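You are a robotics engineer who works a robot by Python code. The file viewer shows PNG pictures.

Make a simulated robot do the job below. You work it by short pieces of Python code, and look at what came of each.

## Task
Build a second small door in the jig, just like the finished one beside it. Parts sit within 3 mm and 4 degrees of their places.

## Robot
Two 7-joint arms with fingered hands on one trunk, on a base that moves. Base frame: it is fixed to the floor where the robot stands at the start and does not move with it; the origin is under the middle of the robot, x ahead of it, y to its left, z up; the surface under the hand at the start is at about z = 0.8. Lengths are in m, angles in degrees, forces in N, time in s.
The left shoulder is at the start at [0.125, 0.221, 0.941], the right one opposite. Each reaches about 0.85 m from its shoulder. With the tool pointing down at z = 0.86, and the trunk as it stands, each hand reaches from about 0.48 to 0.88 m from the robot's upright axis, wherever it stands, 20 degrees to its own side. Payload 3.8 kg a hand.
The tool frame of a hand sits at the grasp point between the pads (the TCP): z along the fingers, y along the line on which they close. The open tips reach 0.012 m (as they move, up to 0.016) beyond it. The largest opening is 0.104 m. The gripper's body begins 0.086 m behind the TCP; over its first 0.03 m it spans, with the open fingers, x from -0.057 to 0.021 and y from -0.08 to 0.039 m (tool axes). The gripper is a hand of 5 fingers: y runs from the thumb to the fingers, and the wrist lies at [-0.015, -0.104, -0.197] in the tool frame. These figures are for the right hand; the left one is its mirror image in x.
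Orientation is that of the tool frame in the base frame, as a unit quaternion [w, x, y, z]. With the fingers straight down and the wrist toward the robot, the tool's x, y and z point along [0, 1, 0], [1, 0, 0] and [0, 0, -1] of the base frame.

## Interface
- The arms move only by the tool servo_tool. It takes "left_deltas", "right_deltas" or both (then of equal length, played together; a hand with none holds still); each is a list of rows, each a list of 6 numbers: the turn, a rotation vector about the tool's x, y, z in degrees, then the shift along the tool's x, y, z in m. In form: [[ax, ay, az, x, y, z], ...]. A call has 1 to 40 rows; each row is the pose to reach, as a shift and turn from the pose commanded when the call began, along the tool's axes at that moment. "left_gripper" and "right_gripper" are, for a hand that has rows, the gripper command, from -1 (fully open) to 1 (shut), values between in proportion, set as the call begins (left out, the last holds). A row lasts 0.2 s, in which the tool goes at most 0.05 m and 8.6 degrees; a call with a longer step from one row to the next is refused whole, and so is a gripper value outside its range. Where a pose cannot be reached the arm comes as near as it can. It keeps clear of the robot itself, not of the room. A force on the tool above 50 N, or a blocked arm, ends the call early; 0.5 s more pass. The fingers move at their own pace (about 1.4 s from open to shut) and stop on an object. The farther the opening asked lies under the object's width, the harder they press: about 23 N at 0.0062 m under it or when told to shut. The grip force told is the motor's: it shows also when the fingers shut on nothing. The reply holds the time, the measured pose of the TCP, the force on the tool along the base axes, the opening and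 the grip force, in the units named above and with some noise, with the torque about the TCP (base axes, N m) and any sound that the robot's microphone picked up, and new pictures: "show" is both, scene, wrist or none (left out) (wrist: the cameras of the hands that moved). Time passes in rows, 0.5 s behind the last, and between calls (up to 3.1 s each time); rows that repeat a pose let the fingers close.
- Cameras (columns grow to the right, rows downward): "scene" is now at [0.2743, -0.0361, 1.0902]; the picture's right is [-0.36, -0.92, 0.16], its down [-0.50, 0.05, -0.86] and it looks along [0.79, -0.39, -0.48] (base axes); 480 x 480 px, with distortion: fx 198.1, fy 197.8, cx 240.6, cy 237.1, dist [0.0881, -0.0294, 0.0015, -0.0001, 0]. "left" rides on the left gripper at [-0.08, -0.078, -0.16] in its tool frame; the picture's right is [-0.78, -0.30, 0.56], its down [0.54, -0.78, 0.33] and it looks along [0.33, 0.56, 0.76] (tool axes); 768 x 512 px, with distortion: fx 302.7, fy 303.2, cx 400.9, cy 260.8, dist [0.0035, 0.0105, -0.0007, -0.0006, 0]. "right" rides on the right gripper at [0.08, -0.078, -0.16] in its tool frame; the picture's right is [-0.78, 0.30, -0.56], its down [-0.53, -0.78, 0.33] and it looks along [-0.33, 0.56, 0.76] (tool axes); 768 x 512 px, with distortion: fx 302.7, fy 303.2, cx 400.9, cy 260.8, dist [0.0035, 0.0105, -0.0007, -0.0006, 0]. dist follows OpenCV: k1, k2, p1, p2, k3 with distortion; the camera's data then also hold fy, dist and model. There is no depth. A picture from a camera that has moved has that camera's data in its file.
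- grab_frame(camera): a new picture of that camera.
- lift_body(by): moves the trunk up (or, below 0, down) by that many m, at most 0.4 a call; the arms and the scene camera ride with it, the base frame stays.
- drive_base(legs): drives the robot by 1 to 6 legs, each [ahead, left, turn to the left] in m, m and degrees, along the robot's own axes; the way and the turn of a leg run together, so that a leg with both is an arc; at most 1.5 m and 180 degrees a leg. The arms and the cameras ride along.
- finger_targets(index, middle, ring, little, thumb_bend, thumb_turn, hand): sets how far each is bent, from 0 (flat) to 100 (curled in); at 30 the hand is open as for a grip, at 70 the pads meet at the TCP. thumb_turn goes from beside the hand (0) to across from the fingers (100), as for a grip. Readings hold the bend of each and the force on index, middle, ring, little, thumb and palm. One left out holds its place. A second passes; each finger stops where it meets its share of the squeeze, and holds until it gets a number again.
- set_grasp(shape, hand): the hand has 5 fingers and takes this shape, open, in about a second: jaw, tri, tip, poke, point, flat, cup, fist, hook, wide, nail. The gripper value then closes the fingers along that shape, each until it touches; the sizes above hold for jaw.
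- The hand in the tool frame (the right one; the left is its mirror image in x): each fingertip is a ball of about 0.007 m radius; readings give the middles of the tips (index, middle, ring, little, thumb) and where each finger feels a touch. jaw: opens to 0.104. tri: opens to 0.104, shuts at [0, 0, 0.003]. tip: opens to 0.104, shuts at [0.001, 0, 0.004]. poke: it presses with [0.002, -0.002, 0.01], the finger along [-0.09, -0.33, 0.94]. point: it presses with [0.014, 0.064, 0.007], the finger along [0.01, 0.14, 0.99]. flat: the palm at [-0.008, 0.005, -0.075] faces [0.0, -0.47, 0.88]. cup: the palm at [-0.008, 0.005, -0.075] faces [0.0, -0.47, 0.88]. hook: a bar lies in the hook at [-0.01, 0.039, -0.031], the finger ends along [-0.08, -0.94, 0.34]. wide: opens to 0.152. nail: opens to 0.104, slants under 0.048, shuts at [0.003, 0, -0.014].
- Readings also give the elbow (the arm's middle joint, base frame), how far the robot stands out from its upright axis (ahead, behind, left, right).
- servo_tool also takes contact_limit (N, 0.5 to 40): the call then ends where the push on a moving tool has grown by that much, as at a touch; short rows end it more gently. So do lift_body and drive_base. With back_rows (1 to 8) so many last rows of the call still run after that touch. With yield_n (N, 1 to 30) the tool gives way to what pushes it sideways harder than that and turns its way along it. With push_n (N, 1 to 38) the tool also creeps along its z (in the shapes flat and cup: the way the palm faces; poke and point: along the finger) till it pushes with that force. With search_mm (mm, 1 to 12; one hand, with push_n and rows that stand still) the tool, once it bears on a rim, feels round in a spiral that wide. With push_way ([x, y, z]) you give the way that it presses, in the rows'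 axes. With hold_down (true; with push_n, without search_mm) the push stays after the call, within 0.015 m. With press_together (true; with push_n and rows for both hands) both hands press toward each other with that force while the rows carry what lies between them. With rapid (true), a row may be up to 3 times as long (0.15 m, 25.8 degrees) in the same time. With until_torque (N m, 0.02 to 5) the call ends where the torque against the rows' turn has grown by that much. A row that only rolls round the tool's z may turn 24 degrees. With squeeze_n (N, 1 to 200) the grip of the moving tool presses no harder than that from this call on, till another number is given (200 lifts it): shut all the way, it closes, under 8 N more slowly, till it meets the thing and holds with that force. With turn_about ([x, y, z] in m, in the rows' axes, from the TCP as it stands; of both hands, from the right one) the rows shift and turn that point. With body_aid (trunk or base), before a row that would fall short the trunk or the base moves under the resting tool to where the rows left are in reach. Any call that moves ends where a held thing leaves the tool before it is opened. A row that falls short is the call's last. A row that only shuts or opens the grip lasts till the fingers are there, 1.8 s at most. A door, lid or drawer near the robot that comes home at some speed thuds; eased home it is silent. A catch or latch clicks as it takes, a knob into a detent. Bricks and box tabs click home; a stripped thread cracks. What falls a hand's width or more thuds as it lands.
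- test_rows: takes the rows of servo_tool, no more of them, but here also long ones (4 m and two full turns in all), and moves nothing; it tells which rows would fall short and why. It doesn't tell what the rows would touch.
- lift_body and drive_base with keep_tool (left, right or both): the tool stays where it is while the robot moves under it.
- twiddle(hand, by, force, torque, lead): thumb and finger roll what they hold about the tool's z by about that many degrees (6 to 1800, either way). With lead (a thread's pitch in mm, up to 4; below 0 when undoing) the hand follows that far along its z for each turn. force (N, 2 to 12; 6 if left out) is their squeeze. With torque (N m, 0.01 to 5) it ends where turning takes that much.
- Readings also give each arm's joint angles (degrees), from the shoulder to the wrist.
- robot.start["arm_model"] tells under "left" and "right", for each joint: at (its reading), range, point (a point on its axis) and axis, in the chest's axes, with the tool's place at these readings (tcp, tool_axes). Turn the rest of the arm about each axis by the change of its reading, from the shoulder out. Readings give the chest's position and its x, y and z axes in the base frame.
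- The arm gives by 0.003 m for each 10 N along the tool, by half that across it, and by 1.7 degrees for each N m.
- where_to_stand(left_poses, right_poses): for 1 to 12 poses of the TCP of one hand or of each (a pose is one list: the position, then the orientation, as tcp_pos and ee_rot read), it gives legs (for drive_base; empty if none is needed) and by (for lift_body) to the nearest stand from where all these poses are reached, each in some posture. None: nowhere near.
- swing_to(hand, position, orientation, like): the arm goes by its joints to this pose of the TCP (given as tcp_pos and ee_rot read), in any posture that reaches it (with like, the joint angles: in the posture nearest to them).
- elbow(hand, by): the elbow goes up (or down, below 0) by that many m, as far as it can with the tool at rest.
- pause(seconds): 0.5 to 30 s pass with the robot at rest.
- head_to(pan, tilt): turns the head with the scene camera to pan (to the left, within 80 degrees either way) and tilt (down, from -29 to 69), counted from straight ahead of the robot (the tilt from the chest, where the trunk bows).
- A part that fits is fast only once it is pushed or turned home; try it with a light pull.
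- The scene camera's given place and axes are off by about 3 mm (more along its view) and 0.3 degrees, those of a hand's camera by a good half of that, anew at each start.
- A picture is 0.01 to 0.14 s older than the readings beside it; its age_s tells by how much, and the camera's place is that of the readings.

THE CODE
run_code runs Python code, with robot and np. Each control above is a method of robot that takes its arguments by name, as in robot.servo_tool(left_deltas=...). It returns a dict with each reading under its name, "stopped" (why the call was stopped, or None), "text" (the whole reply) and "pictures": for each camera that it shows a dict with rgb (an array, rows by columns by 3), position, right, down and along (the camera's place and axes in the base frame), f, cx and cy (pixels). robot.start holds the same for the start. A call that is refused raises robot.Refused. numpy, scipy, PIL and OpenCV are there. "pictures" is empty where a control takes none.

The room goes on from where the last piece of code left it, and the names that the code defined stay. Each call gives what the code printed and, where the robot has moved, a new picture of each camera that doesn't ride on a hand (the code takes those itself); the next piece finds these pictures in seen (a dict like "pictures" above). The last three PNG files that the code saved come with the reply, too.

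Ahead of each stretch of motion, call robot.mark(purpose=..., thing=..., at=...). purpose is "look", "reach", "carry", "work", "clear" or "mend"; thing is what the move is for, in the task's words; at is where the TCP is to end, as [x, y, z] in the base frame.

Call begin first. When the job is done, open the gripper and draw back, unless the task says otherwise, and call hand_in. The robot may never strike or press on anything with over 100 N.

Request:
begin()

```text
The code runs in /workdir/runs/start0.
t: 0.0
left_tcp_pos: [0.5528, 0.0405, 1.0987]
left_ee_rot: [-0.001, 0.706, 0.708, -0.001]
left_wrist_force: [-0.2, -0.3, 0.2]
left_moment: [0.0, -0.01, 0.04]
left_opening: 0.1036
left_finger_force: 0.1
left_shape: jaw
left_bend: [30.0, 30.0, 30.0, 30.0, 30.0, 97.0]
left_finger forces: [0.0, 0.0, 0.0, 0.0, 0.1, 0.1]
left_fingertips: [[-0.006, 0.0586, 0.0027], [0.0116, 0.0593, 0.0039], [0.0281, 0.0601, 0.0007], [0.0437, 0.057, -0.0194], [0.0004, -0.059, 0.0028]]
left_joint angles: [139.3, 18.4, -58.4, 81.6, 73.4, -115.2, 56.4]
left_elbow: [0.3775, 0.2887, 1.0776]
right_tcp_pos: [0.4436, -0.3861, 1.1415]
right_ee_rot: [0.0, 0.707, 0.707, 0.001]
right_wrist_force: [-0.5, 1.3, -0.6]
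right_moment: [0.01, -0.02, -0.02]
right_opening: 0.1036
right_finger_force: 0.1
right_shape: jaw
right_bend: [30.0, 30.0, 30.0, 30.0, 30.0, 97.0]
right_finger forces: [0.0, 0.1, 0.1, 0.0, 0.0, 0.1]
right_fingertips: [[0.0055, 0.058, 0.0026], [-0.0106, 0.058, 0.0046], [-0.028, 0.0595, 0.0003], [-0.0424, 0.0568, -0.0192], [0.0003, -0.0586, 0.0018]]
right_joint angles: [169.6, 68.9, -82.0, 88.7, 96.7, -115.2, 21.7]
right_elbow: [0.1988, -0.4843, 1.0539]
trunk travel left (down, up): [-0.054, 0.403]
robot x, y, heading: [0.0031, 0.0019, 0.1]
stands out: [0.63, 0.317, 0.367, 0.546]
chest position: [0.0891, 0.0012, 0.9573]
chest axes: [[0.9127, 0.0, -0.4086], [0.0, 1.0, 0.0001], [0.4086, -0.0001, 0.9127]]
head pan, tilt: [-22.9, 6.8]
at 0 s; pictures: scene
```

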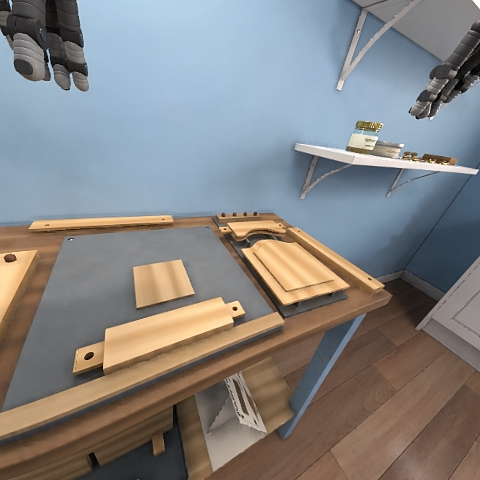

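```python
from PIL import Image
import os, json
print(robot.start.keys())
print(robot.start['text'])
print(robot.start['arm_model'])
def save(p,name,scale=1):
    im=Image.fromarray(np.asarray(p['rgb']).astype(np.uint8))
    if scale!=1: im=im.resize((int(im.width*scale),int(im.height*scale)),Image.LANCZOS)
    im.save(name)
P={}
for c in ['scene','left','right']:
    r=robot.grab_frame(camera=c)
    p=r['pictures'][c]; P[c+'0']=p
    print({k:v for k,v in p.items() if k!='rgb'})
    save(p,c+'0.png',2 if c=='scene' else 1.5)
```

```text
dict_keys(['stopped', 'text', 't', 'left_tcp_pos', 'left_ee_rot', 'left_wrist_force', 'left_moment', 'left_opening', 'left_finger_force', 'left_shape', 'left_bend', 'left_finger forces', 'left_fingertips', 'left_joint angles', 'left_elbow', 'right_tcp_pos', 'right_ee_rot', 'right_wrist_force', 'right_moment', 'right_opening', 'right_finger_force', 'right_shape', 'right_bend', 'right_finger forces', 'right_fingertips', 'right_joint angles', 'right_elbow', 'trunk travel left (down, up)', 'robot x, y, heading', 'stands out', 'chest position', 'chest axes', 'head pan, tilt', 'pictures', 'arm_model'])
t: 0.0
left_tcp_pos: [0.5528, 0.0405, 1.0987]
left_ee_rot: [-0.001, 0.706, 0.708, -0.001]
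left_wrist_force: [-0.2, -0.3, 0.2]
left_moment: [0.0, -0.01, 0.04]
left_opening: 0.1036
left_finger_force: 0.1
left_shape: jaw
left_bend: [30.0, 30.0, 30.0, 30.0, 30.0, 97.0]
left_finger forces: [0.0, 0.0, 0.0, 0.0, 0.1, 0.1]
left_fingertips: [[-0.006, 0.0586, 0.0027], [0.0116, 0.0593, 0.0039], [0.0281, 0.0601, 0.0007], [0.0437, 0.057, -0.0194], [0.0004, -0.059, 0.0028]]
left_joint angles: [139.3, 18.4, -58.4, 81.6, 73.4, -115.2, 56.4]
left_elbow: [0.3775, 0.2887, 1.0776]
right_tcp_pos: [0.4436, -0.3861, 1.1415]
right_ee_rot: [0.0, 0.707, 0.707, 0.001]
right_wrist_force: [-0.5, 1.3, -0.6]
right_moment: [0.01, -0.02, -0.02]
right_opening: 0.1036
right_finger_force: 0.1
right_shape: jaw
right_bend: [30.0, 30.0, 30.0, 30.0, 30.0, 97.0]
right_finger forces: [0.0, 0.1, 0.1, 0.0, 0.0, 0.1]
right_fingertips: [[0.0055, 0.058, 0.0026], [-0.0106, 0.058, 0.0046], [-0.028, 0.0595, 0.0003], [-0.0424, 0.0568, -0.0192], [0.0003, -0.0586, 0.0018]]
right_joint angles: [169.6, 68.9, -82.0, 88.7, 96.7, -115.2, 21.7]
right_elbow: [0.1988, -0.4843, 1.0539]
trunk travel left (down, up): [-0.054, 0.403]
robot x, y, heading: [0.0031, 0.0019, 0.1]
stands out: [0.63, 0.317, 0.367, 0.546]
chest position: [0.0891, 0.0012, 0.9573]
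chest axes: [[0.9127, 0.0, -0.4086], [0.0, 1.0, 0.0001], [0.4086, -0.0001, 0.9127]]
head pan, tilt: [-22.9, 6.8]
{'left': {'at': [139.3, 18.41, -58.41, 81.58, 73.43, -115.17, 56.38], 'range': [[-66.0, 170.0], [-23.0, 147.0], [-147.0, 147.0], [2.0, 144.0], [-164.0, 164.0], [-115.0, 115.0], [-172.0, 172.0]], 'point': [[0.0396, 0.1522, 0.0001], [0.0396, 0.2212, 0.0001], [0.0937, 0.2489, 0.0632], [0.2136, 0.2895, 0.2264], [0.2191, 0.2232, 0.3128], [0.1903, 0.0552, 0.4566], [0.2385, 0.0552, 0.43]], 'axis': [[0.0, -1.0, 0.0001], [-0.7584, 0.0001, 0.6518], [-0.6184, -0.3158, -0.7196], [0.7538, -0.4971, -0.4297], [0.129, 0.7533, -0.6449], [-0.4025, -0.5546, -0.7283], [-0.8751, -0.0003, 0.4839]], 'slides': [False, False, False, False, False, False, False], 'tcp': [0.3661, 0.0402, 0.3191], 'tool_axes': [[-0.0008, 1.0, -0.0008], [0.9131, 0.001, 0.4077], [0.4077, -0.0004, -0.9131]]}, 'right': {'at': [169.6, 68.95, -81.97, 88.67, 96.65, -115.17, 21.67], 'range': [[-66.0, 170.0], [-23.0, 147.0], [-147.0, 147.0], [2.0, 144.0], [-164.0, 164.0], [-115.0, 115.0], [-172.0, 172.0]], 'point': [[0.0396, -0.152, 0.0001], [0.0396, -0.221, 0.0002], [0.0452, -0.3028, 0.0311], [0.0593, -0.483, 0.131], [0.0644, -0.4758, 0.2397], [0.0713, -0.4013, 0.4498], [0.1195, -0.4012, 0.4233]], 'axis': [[0.0, -1.0, 0.0001], [0.9836, 0.0, -0.1802], [0.0647, -0.9332, 0.3535], [-0.9975, -0.0501, 0.0503], [0.0307, 0.3341, 0.942], [0.1791, -0.9291, 0.3237], [0.877, 0.0016, -0.4805]], 'slides': [False, False, False, False, False, False, False], 'tcp': [0.2475, -0.3859, 0.3129], 'tool_axes': [[-0.0018, 1.0, 0.0002], [0.9116, 0.0015, 0.4112], [0.4112, 0.0009, -0.9116]]}}
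{'position': array([ 0.2743, -0.0361,  1.0902]), 'right': array([-0.3554, -0.9211,  0.1591]), 'down': array([-0.5047,  0.0459, -0.8621]), 'along': array([ 0.7868, -0.3867, -0.4811]), 'f': 198.1, 'cx': 240.6, 'cy': 237.1, 'fy': 197.8, 'dist': array([ 0.0881, -0.0294,  0.0015, -0.0001,  0.    ]), 'model': 'radial', 'age_s': 0.018}
{'position': array([ 0.4753, -0.0396,  1.2585]), 'right': array([-0.2949, -0.777 , -0.556 ]), 'down': array([-0.7782,  0.533 , -0.3323]), 'along': array([ 0.5546,  0.3346, -0.7619]), 'f': 302.7, 'cx': 400.9, 'cy': 260.8, 'fy': 303.2, 'dist': array([ 0.0035,  0.0105, -0.0007, -0.0006,  0.    ]), 'model': 'radial', 'age_s': 0.037}
{'position': array([ 0.3641, -0.3057,  1.3025]), 'right': array([ 0.2956, -0.7752,  0.5583]), 'down': array([-0.7752, -0.5361, -0.334 ]), 'along': array([ 0.5582, -0.334 , -0.7594]), 'f': 302.7, 'cx': 400.9, 'cy': 260.8, 'fy': 303.2, 'dist': array([ 0.0035,  0.0105, -0.0007, -0.0006,  0.    ]), 'model': 'radial', 'age_s': 0.016}
at 0 s; pictures: scene0.png, left0.png, right0.png
```

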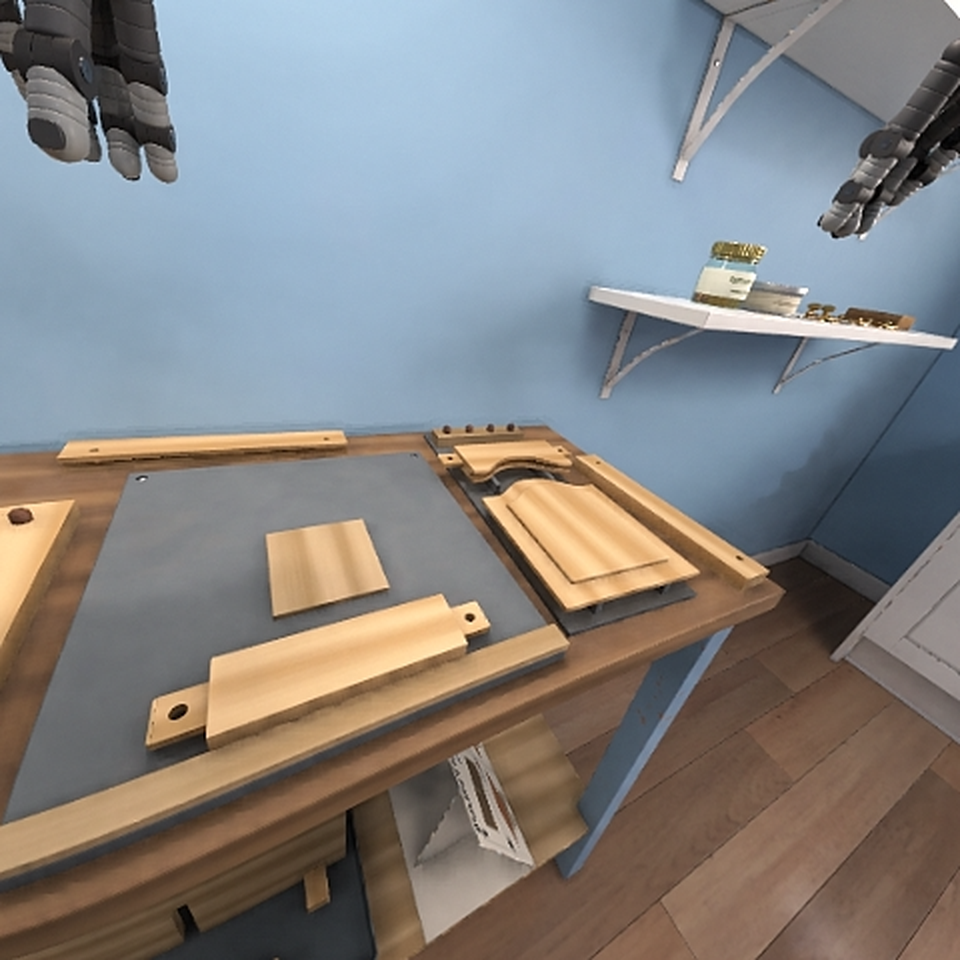

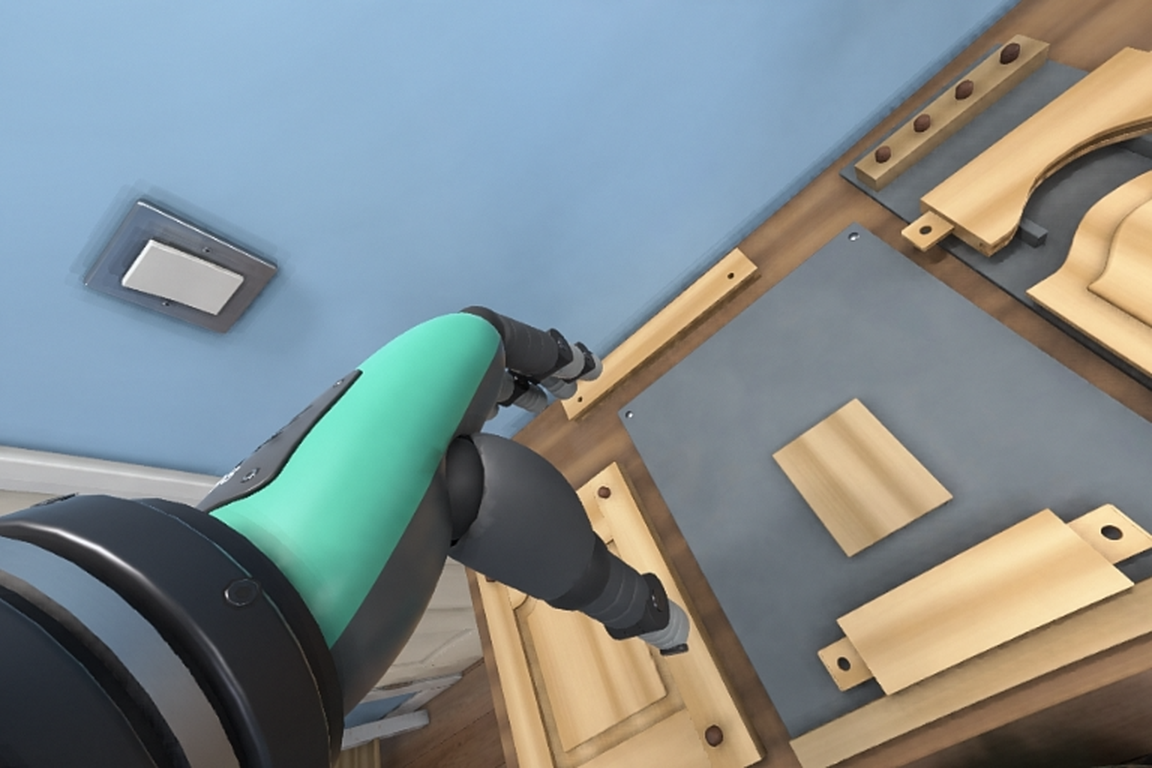

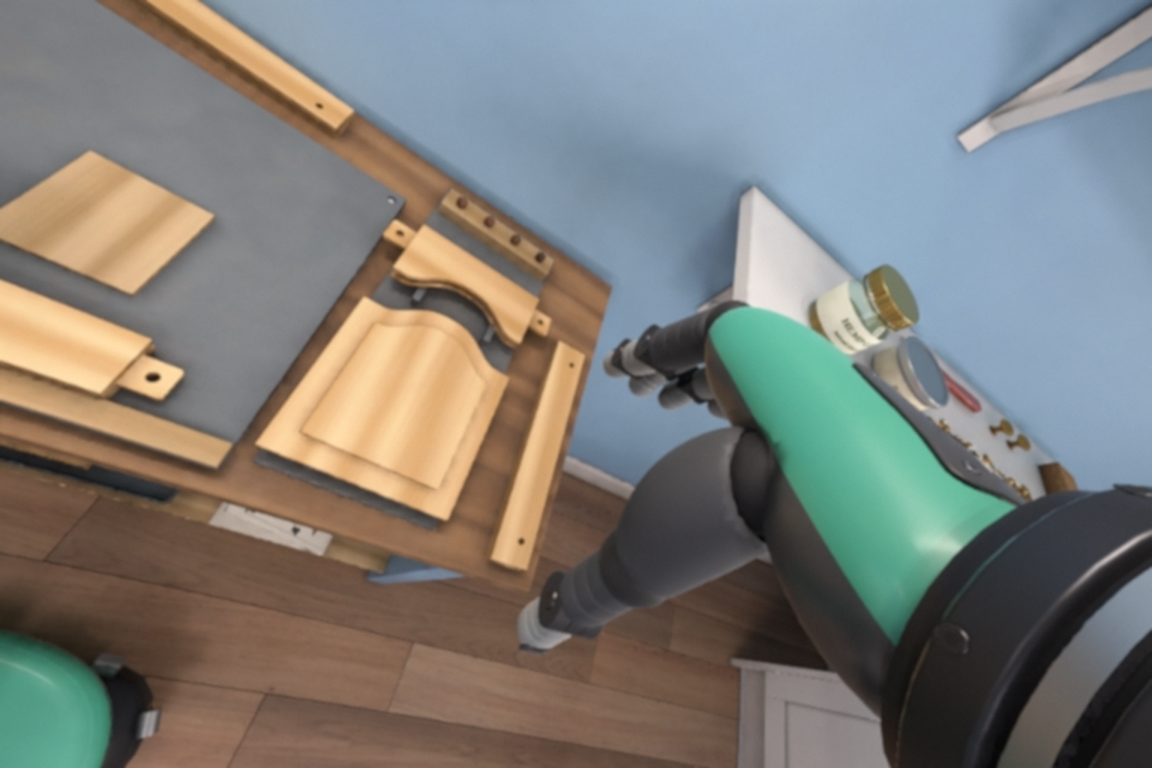

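```python
import cv2
from scipy.spatial.transform import Rotation as R
np.set_printoptions(precision=4,suppress=True,linewidth=150)
def K(p): return np.array([[p['f'],0,p['cx']],[0,p.get('fy',p['f']),p['cy']],[0,0,1.]])
def Rc(p):
    M=np.array([p['right'],p['down'],p['along']]).T
    u,s,vt=np.linalg.svd(M); return u@vt
def ray(p,uv):
    uv=np.array(uv,float).reshape(-1,1,2)
    n=cv2.undistortPointsIter(uv,K(p),np.array(p['dist'],float),None,None,(3,100,1e-9)).reshape(-1,2)
    d=np.c_[n,np.ones(len(n))]@Rc(p).T
    return d/np.linalg.norm(d,axis=1,keepdims=True)
def onz(p,uv,z):
    d=ray(p,uv); o=np.array(p['position'])
    t=(z-o[2])/d[:,2]
    return (o+d*t[:,None]).squeeze()
def proj(p,X):
    X=np.array(X,float).reshape(-1,3)
    c=(X-np.array(p['position']))@Rc(p)
    x=c[:,0]/c[:,2]; y=c[:,1]/c[:,2]
    k1,k2,p1,p2,k3=p['dist']
    r2=x*x+y*y; f=1+k1*r2+k2*r2*r2+k3*r2**3
    xd=x*f+2*p1*x*y+p2*(r2+2*x*x); yd=y*f+p1*(r2+2*y*y)+2*p2*x*y
    u=np.c_[p['f']*xd+p['cx'],p.get('fy',p['f'])*yd+p['cy']]
    bad=(c[:,2]<=0.01)|(r2>3.2)
    u[bad]=-1e4
    return u
def tri(obs):
    A=np.zeros((3,3));b=np.zeros(3)
    for p,uv in obs:
        d=ray(p,uv)[0];o=np.array(p['position']);M=np.eye(3)-np.outer(d,d);A+=M;b+=M@o
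    X=np.linalg.solve(A,b)
    return X,[np.round(proj(p,X)[0]-np.array(uv),1) for p,uv in obs]
def ortho(p,z,x0,x1,y0,y1,res=0.001,grid=0.05):
    # top view: up = +x, left = +y
    xs=np.arange(x1,x0,-res); ys=np.arange(y1,y0,-res)
    YY,XX=np.meshgrid(ys,xs)
    uv=proj(p,np.c_[XX.ravel(),YY.ravel(),np.full(XX.size,z)]).reshape(len(xs),len(ys),2).astype(np.float32)
    im=cv2.remap(np.asarray(p['rgb']).astype(np.uint8),uv[...,0],uv[...,1],cv2.INTER_CUBIC)
    im=np.ascontiguousarray(im)
    if grid:
        ov=im.copy()
        for x in np.arange(np.ceil(x0/grid)*grid,x1,grid):
            r=int(round((x1-x)/res)); cv2.line(ov,(0,r),(im.shape[1],r),(0,255,255),1)
        for y in np.arange(np.ceil(y0/grid)*grid,y1,grid):
            c=int(round((y1-y)/res)); cv2.line(ov,(c,0),(c,im.shape[0]),(0,255,255),1)
        im=cv2.addWeighted(ov,0.35,im,0.65,0)
        for x in np.arange(np.ceil(x0/grid)*grid,x1,grid):
            r=int(round((x1-x)/res)); cv2.putText(im,'%.3f'%x,(2,r-2),0,0.4,(255,0,0),1)
        for y in np.arange(np.ceil(y0/grid)*grid,y1,grid):
            c=int(round((y1-y)/res)); cv2.putText(im,'%.3f'%y,(c+2,12),0,0.4,(255,0,0),1)
    return im
def sv(im,name): Image.fromarray(im).save(name)
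def crop(p,u0,v0,u1,v1,s,name=None,step=10):
    im=np.asarray(p['rgb']).astype(np.uint8)
    M=np.array([[s,0,-u0*s],[0,s,-v0*s]],float)
    im=cv2.warpAffine(im,M,(int((u1-u0)*s),int((v1-v0)*s)),flags=cv2.INTER_CUBIC)
    for u in range(int(np.ceil(u0/step)*step),int(u1),step):
        c=int((u-u0)*s); cv2.line(im,(c,0),(c,6),(255,0,0),1); cv2.putText(im,str(u),(c-10,18),0,0.35,(255,0,0),1)
    for v in range(int(np.ceil(v0/step)*step),int(v1),step):
        c=int((v-v0)*s); cv2.line(im,(0,c),(6,c),(255,0,0),1); cv2.putText(im,str(v),(8,c+4),0,0.35,(255,0,0),1)
    if name: sv(im,name)
    return im
robot.mark(purpose='look',thing='finished door and jig',at=[0.553,0.04,1.099])
r=robot.head_to(pan=10,tilt=22)
P['s1']=r['pictures']['scene']; save(P['s1'],'s1.png',2)
print(r['text'])
```

```text
t: 1.4
left_tcp_pos: [0.5528, 0.0405, 1.0987]
left_ee_rot: [-0.001, 0.706, 0.708, -0.001]
left_wrist_force: [-0.1, 0.2, 0.5]
left_moment: [-0.01, -0.03, -0.02]
left_opening: 0.1036
left_finger_force: 0.1
left_shape: jaw
left_bend: [30.0, 30.0, 30.0, 30.0, 30.0, 97.0]
left_finger forces: [0.0, 0.1, 0.1, 0.1, 0.1, 0.1]
left_fingertips: [[-0.006, 0.0586, 0.0027], [0.0116, 0.0593, 0.0039], [0.0281, 0.0601, 0.0007], [0.0437, 0.057, -0.0194], [0.0004, -0.059, 0.0028]]
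left_joint angles: [139.3, 18.4, -58.4, 81.6, 73.4, -115.2, 56.4]
left_elbow: [0.3775, 0.2887, 1.0776]
right_tcp_pos: [0.4436, -0.3861, 1.1415]
right_ee_rot: [0.0, 0.707, 0.707, 0.001]
right_wrist_force: [-0.4, 0.0, 0.3]
right_moment: [0.02, 0.02, 0.02]
right_opening: 0.1036
right_finger_force: 0.1
right_shape: jaw
right_bend: [30.0, 30.0, 30.0, 30.0, 30.0, 97.0]
right_finger forces: [0.1, 0.1, 0.0, 0.0, 0.0, 0.0]
right_fingertips: [[0.0055, 0.058, 0.0026], [-0.0106, 0.058, 0.0046], [-0.028, 0.0595, 0.0003], [-0.0424, 0.0568, -0.0192], [0.0003, -0.0586, 0.0018]]
right_joint angles: [169.6, 68.9, -82.0, 88.7, 96.7, -115.2, 21.7]
right_elbow: [0.1988, -0.4843, 1.0539]
trunk travel left (down, up): [-0.054, 0.403]
robot x, y, heading: [0.0031, 0.0019, 0.1]
stands out: [0.63, 0.317, 0.367, 0.546]
chest position: [0.0891, 0.0012, 0.9573]
chest axes: [[0.9127, 0.0, -0.4086], [0.0, 1.0, 0.0001], [0.4086, -0.0001, 0.9127]]
head pan, tilt: [9.9, 22.0]
at 1 s; pictures: scene, s1.png
```

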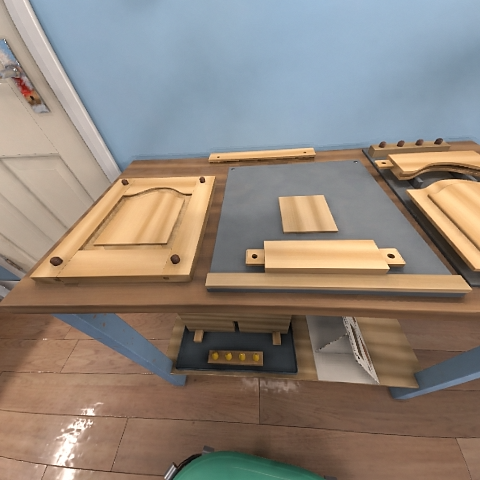

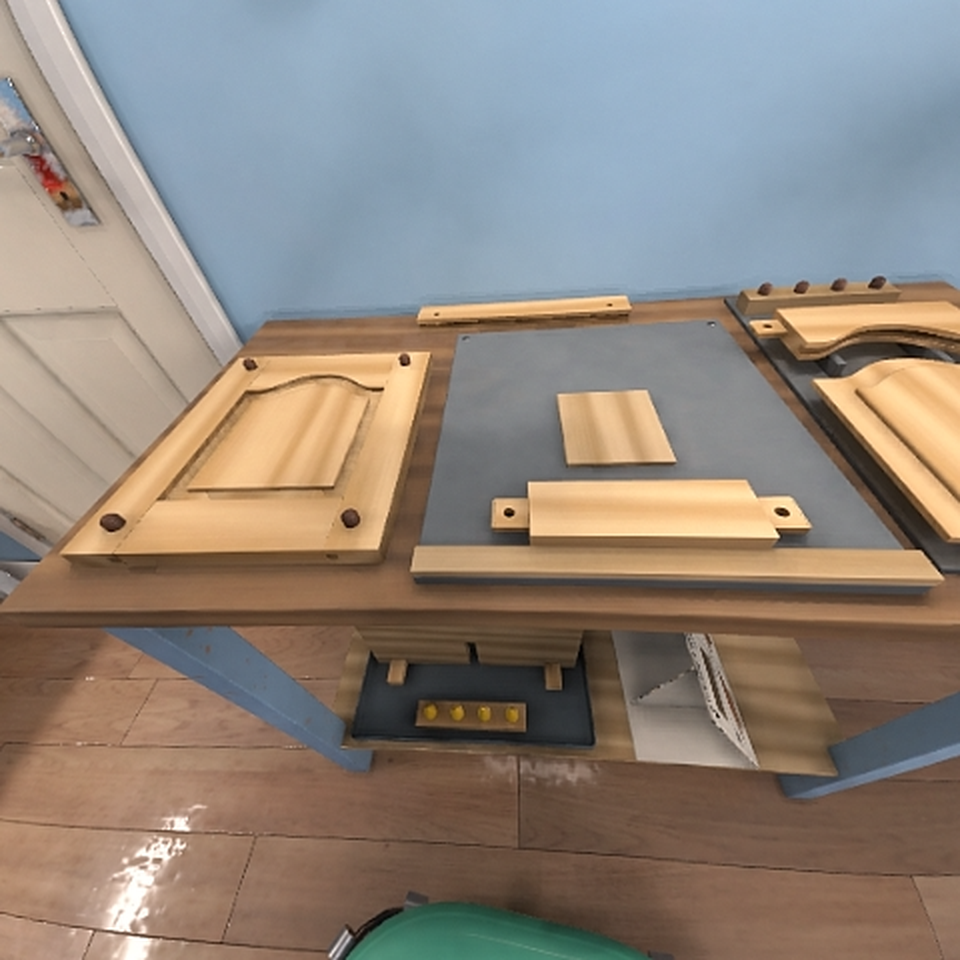

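```python
def avg(cam,n=6):
    ps=[robot.grab_frame(camera=cam)['pictures'][cam] for _ in range(n)]
    p=dict(ps[-1]); p['rgb']=np.mean([q['rgb'].astype(float) for q in ps],0).round().astype(np.uint8)
    for k in ['position','right','down','along']: p[k]=np.mean([q[k] for q in ps],0)
    return p
P['s1']=avg('scene'); P['left0']=avg('left'); P['right0']=avg('right')
crop(P['s1'],20,140,260,320,5,'a.png')
crop(P['s1'],190,130,480,310,4.5,'b.png')
crop(P['left0'],520,0,768,230,5,'c.png')
```

```text
at 1 s; pictures: a.png, b.png, c.png
```

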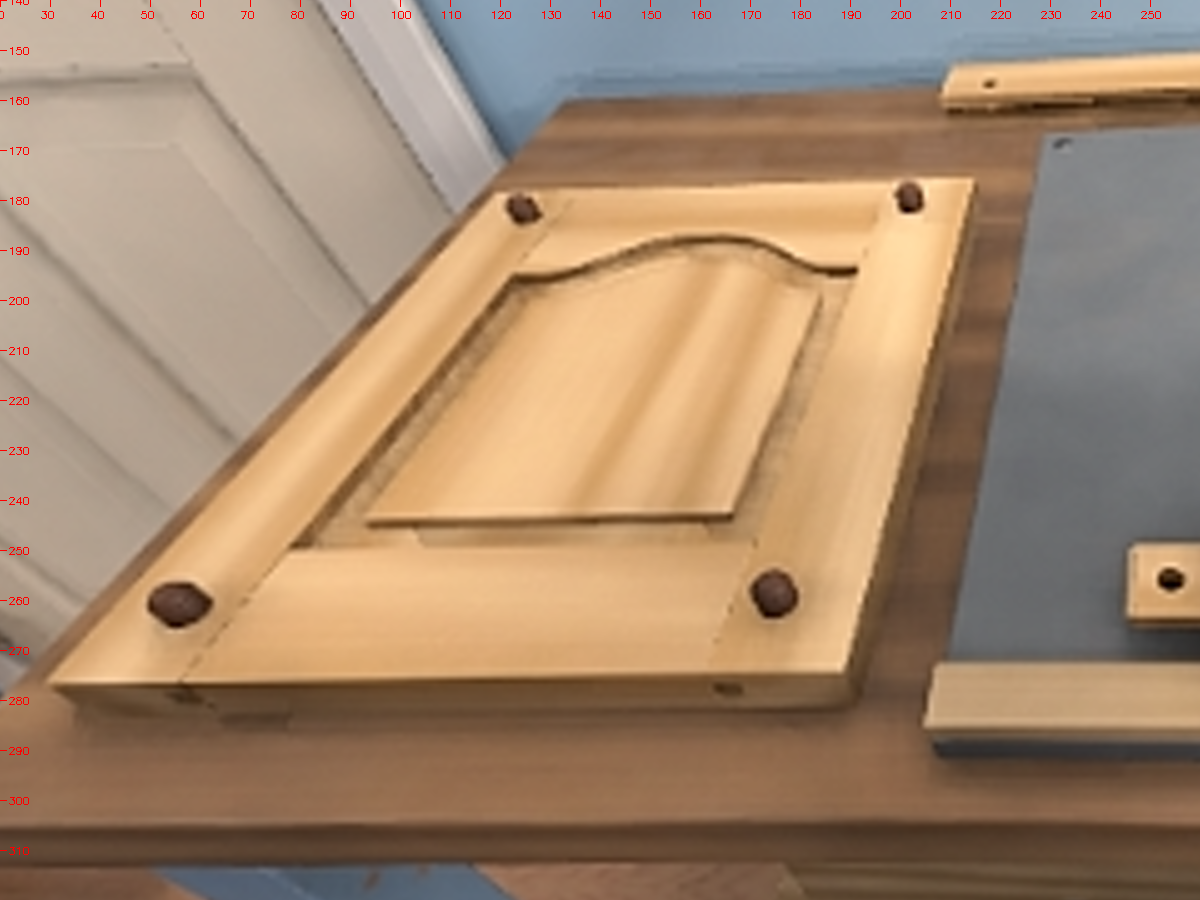

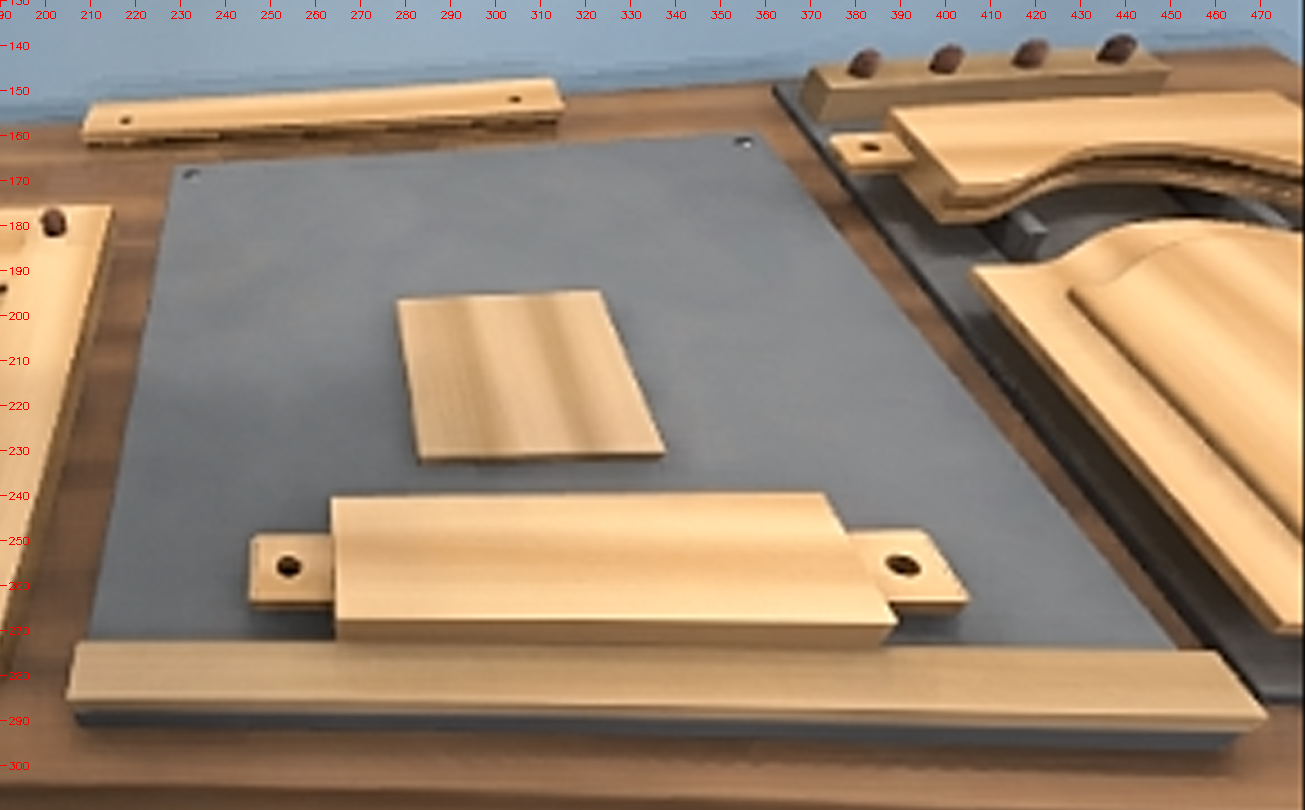

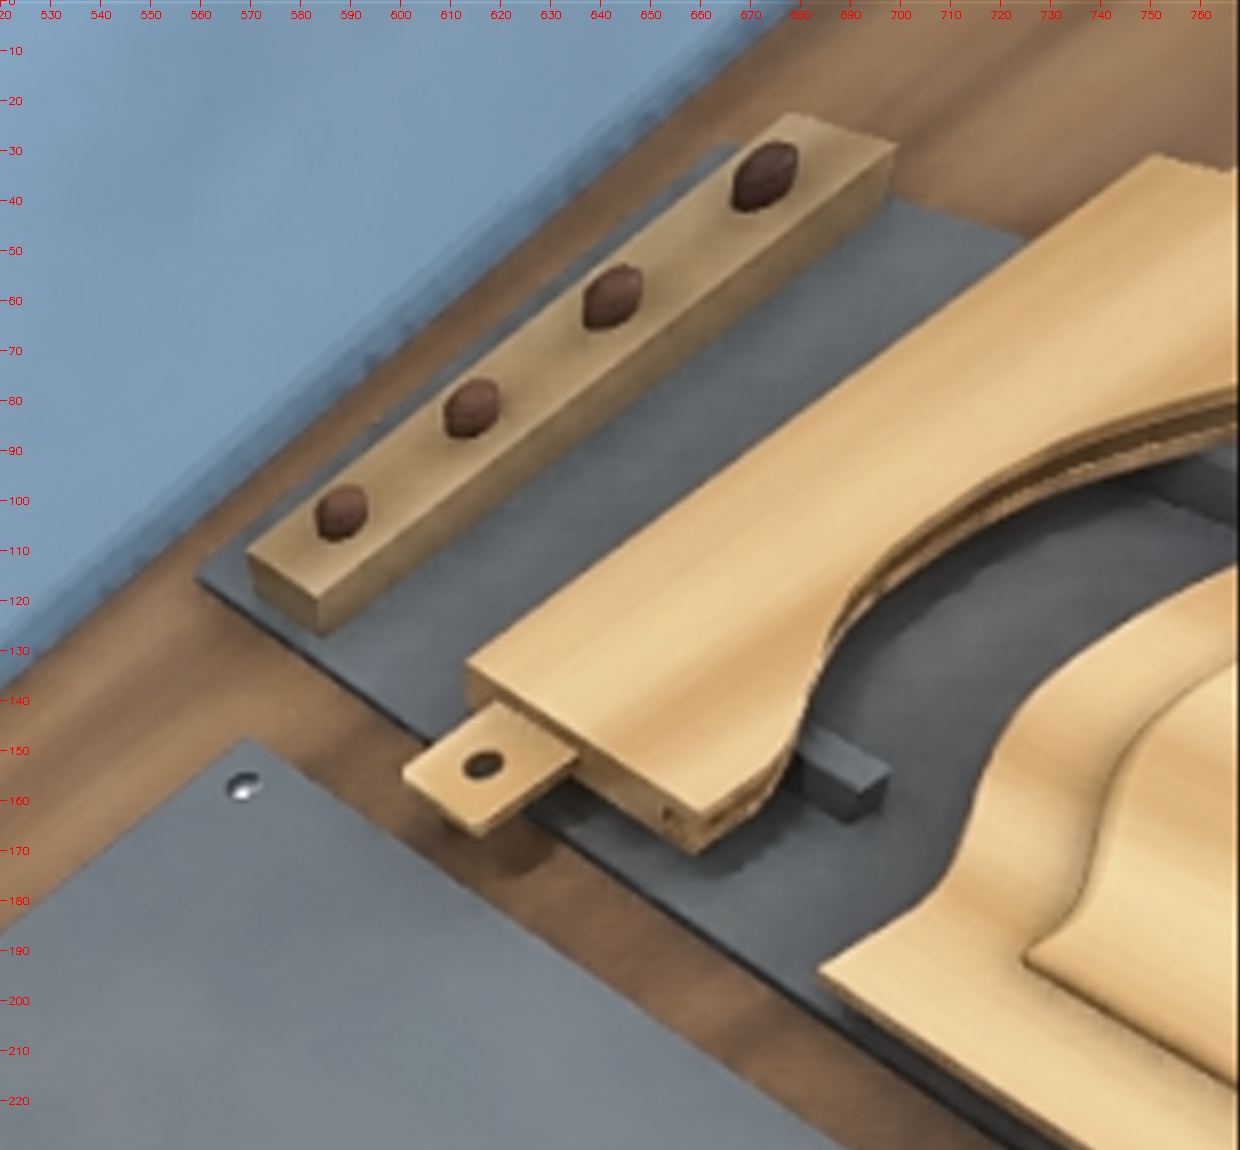

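```python
crop(P['left0'],490,250,768,512,4.5,'a.png')
crop(P['right0'],150,100,420,400,4,'b.png')
crop(P['left0'],300,150,540,512,3.5,'c.png')
```

```text
at 1 s; pictures: a.png, b.png, c.png
```

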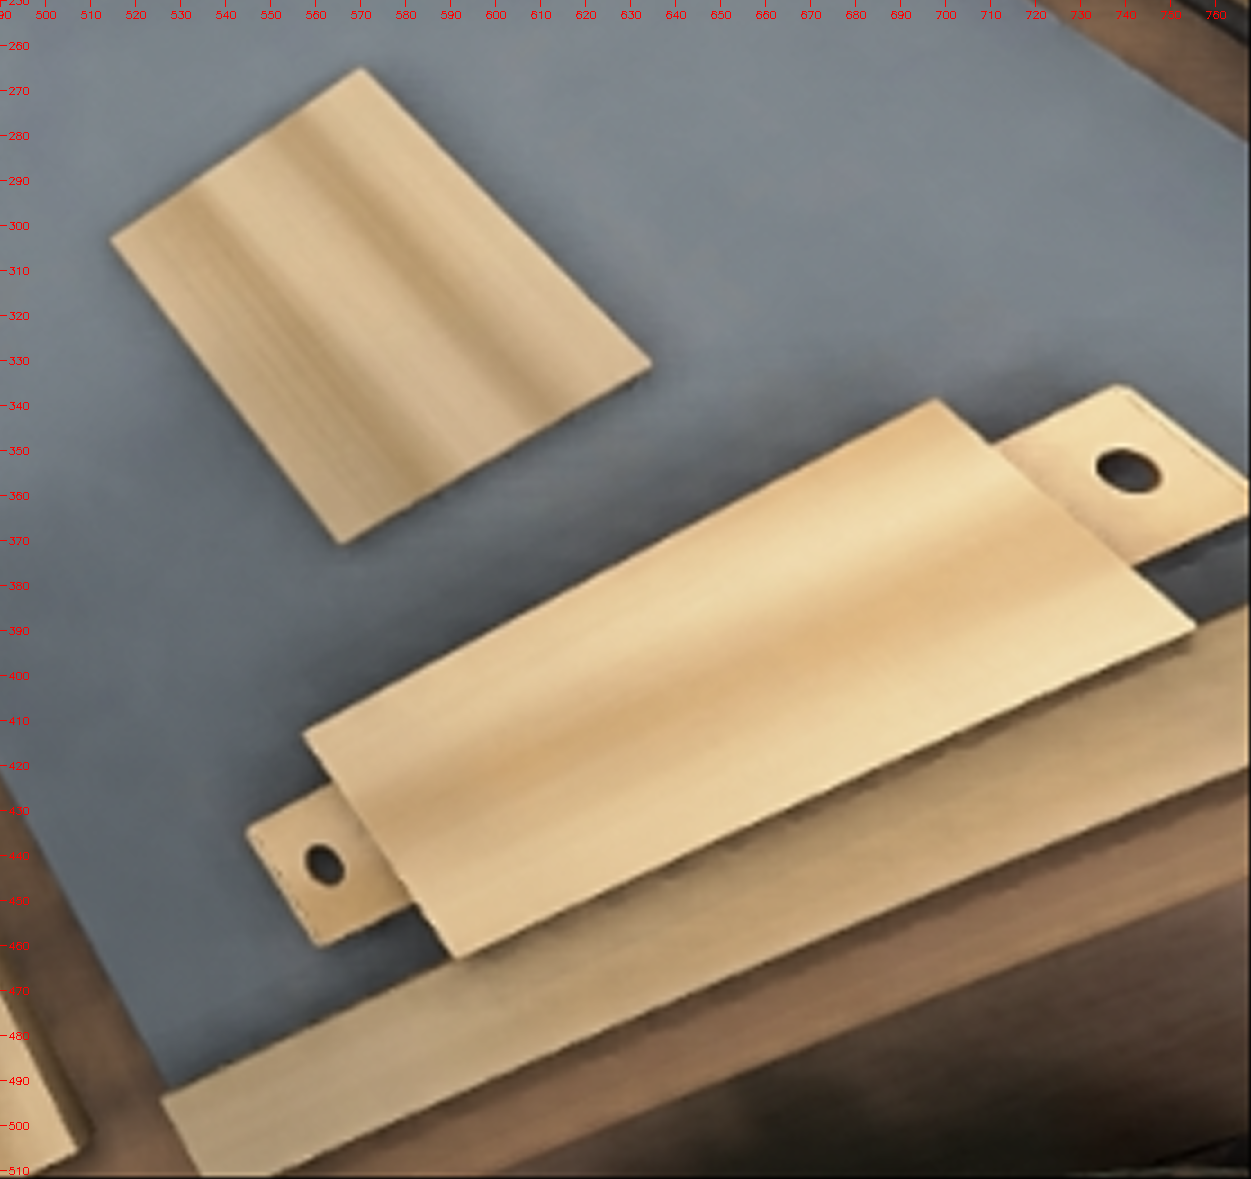

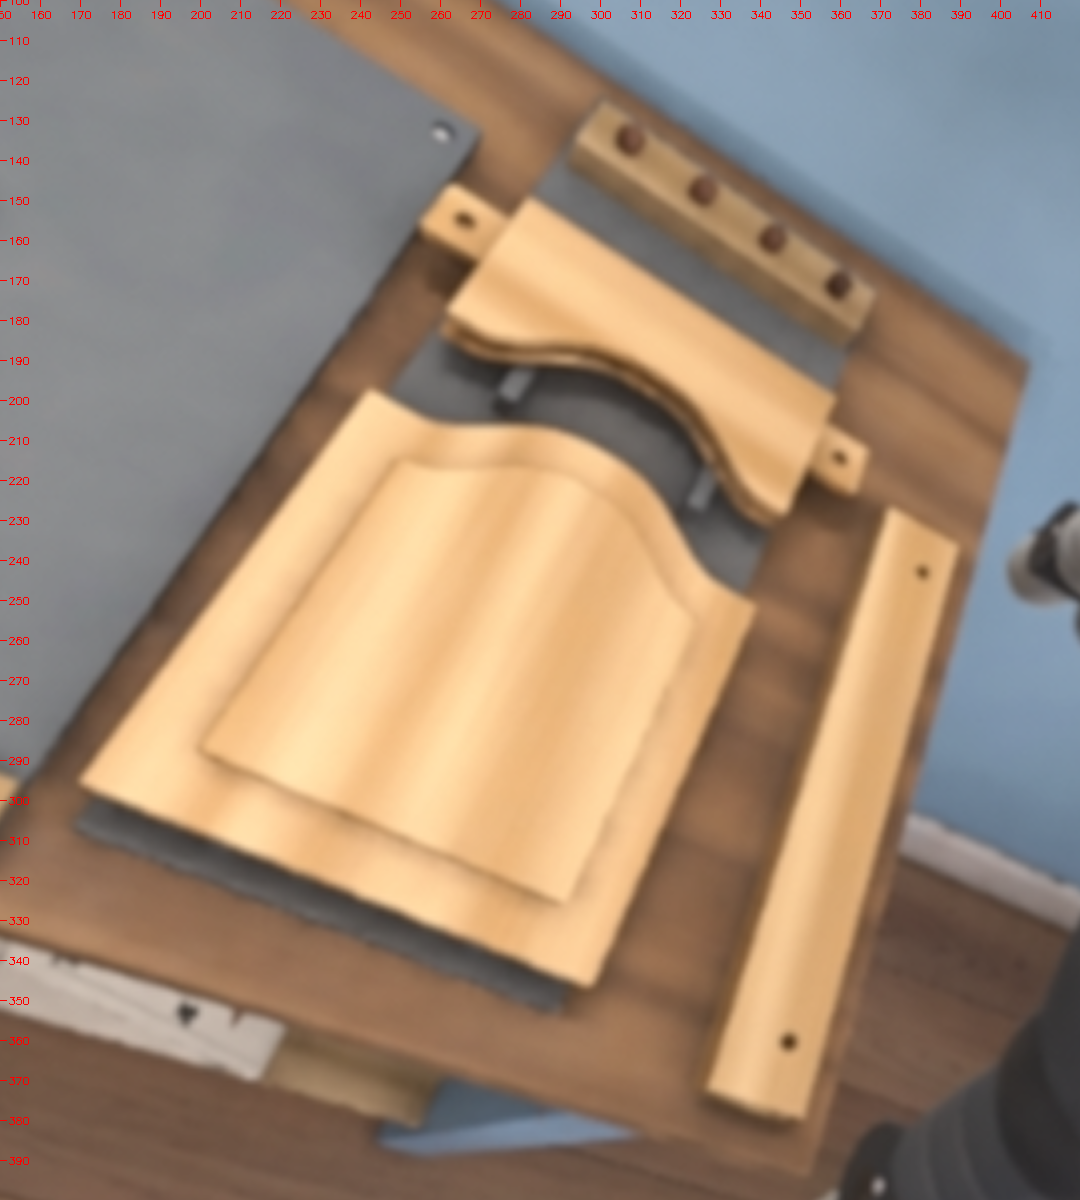

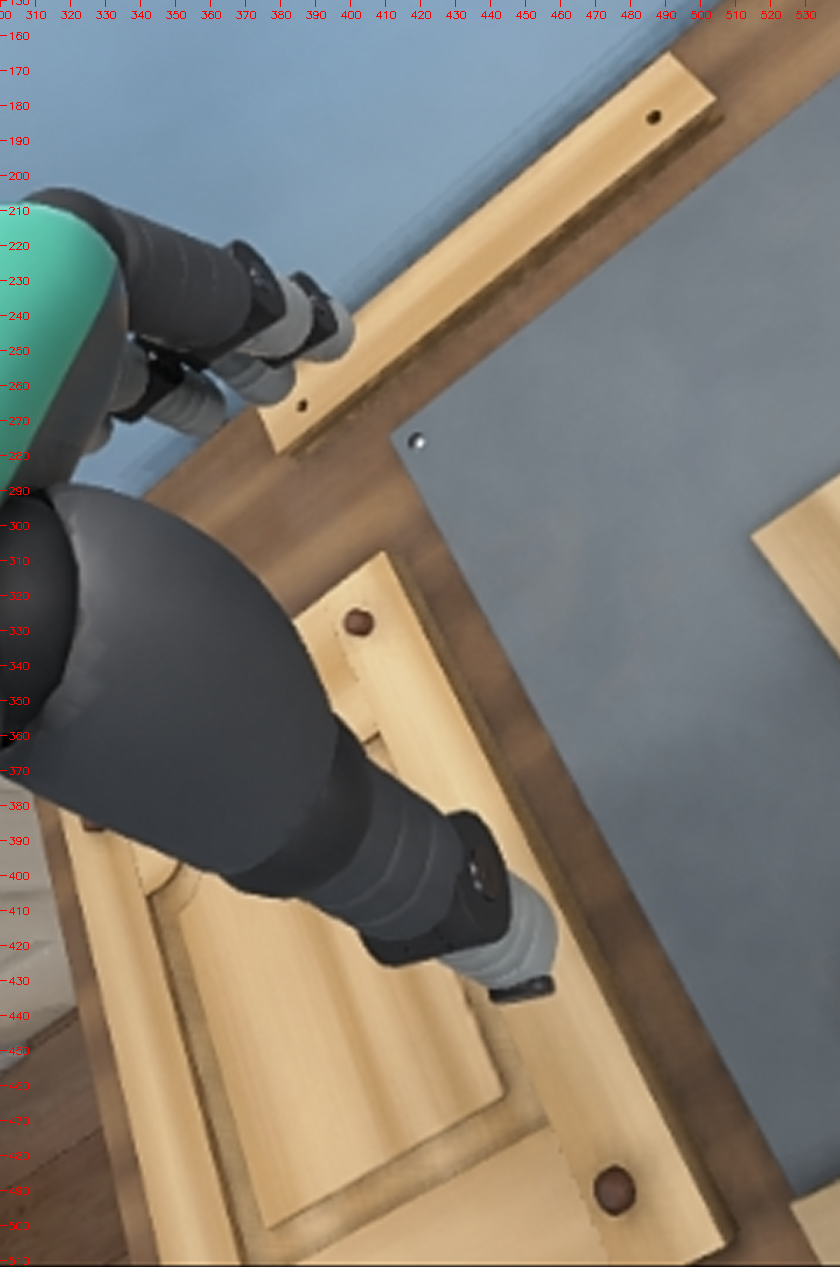

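```python
crop(P['right0'],0,0,280,330,4,'a.png')
crop(P['scene0'],200,200,400,330,6,'b.png')
crop(P['scene0'],10,200,290,400,4.5,'c.png')
```

```text
at 1 s; pictures: a.png, b.png, c.png
```

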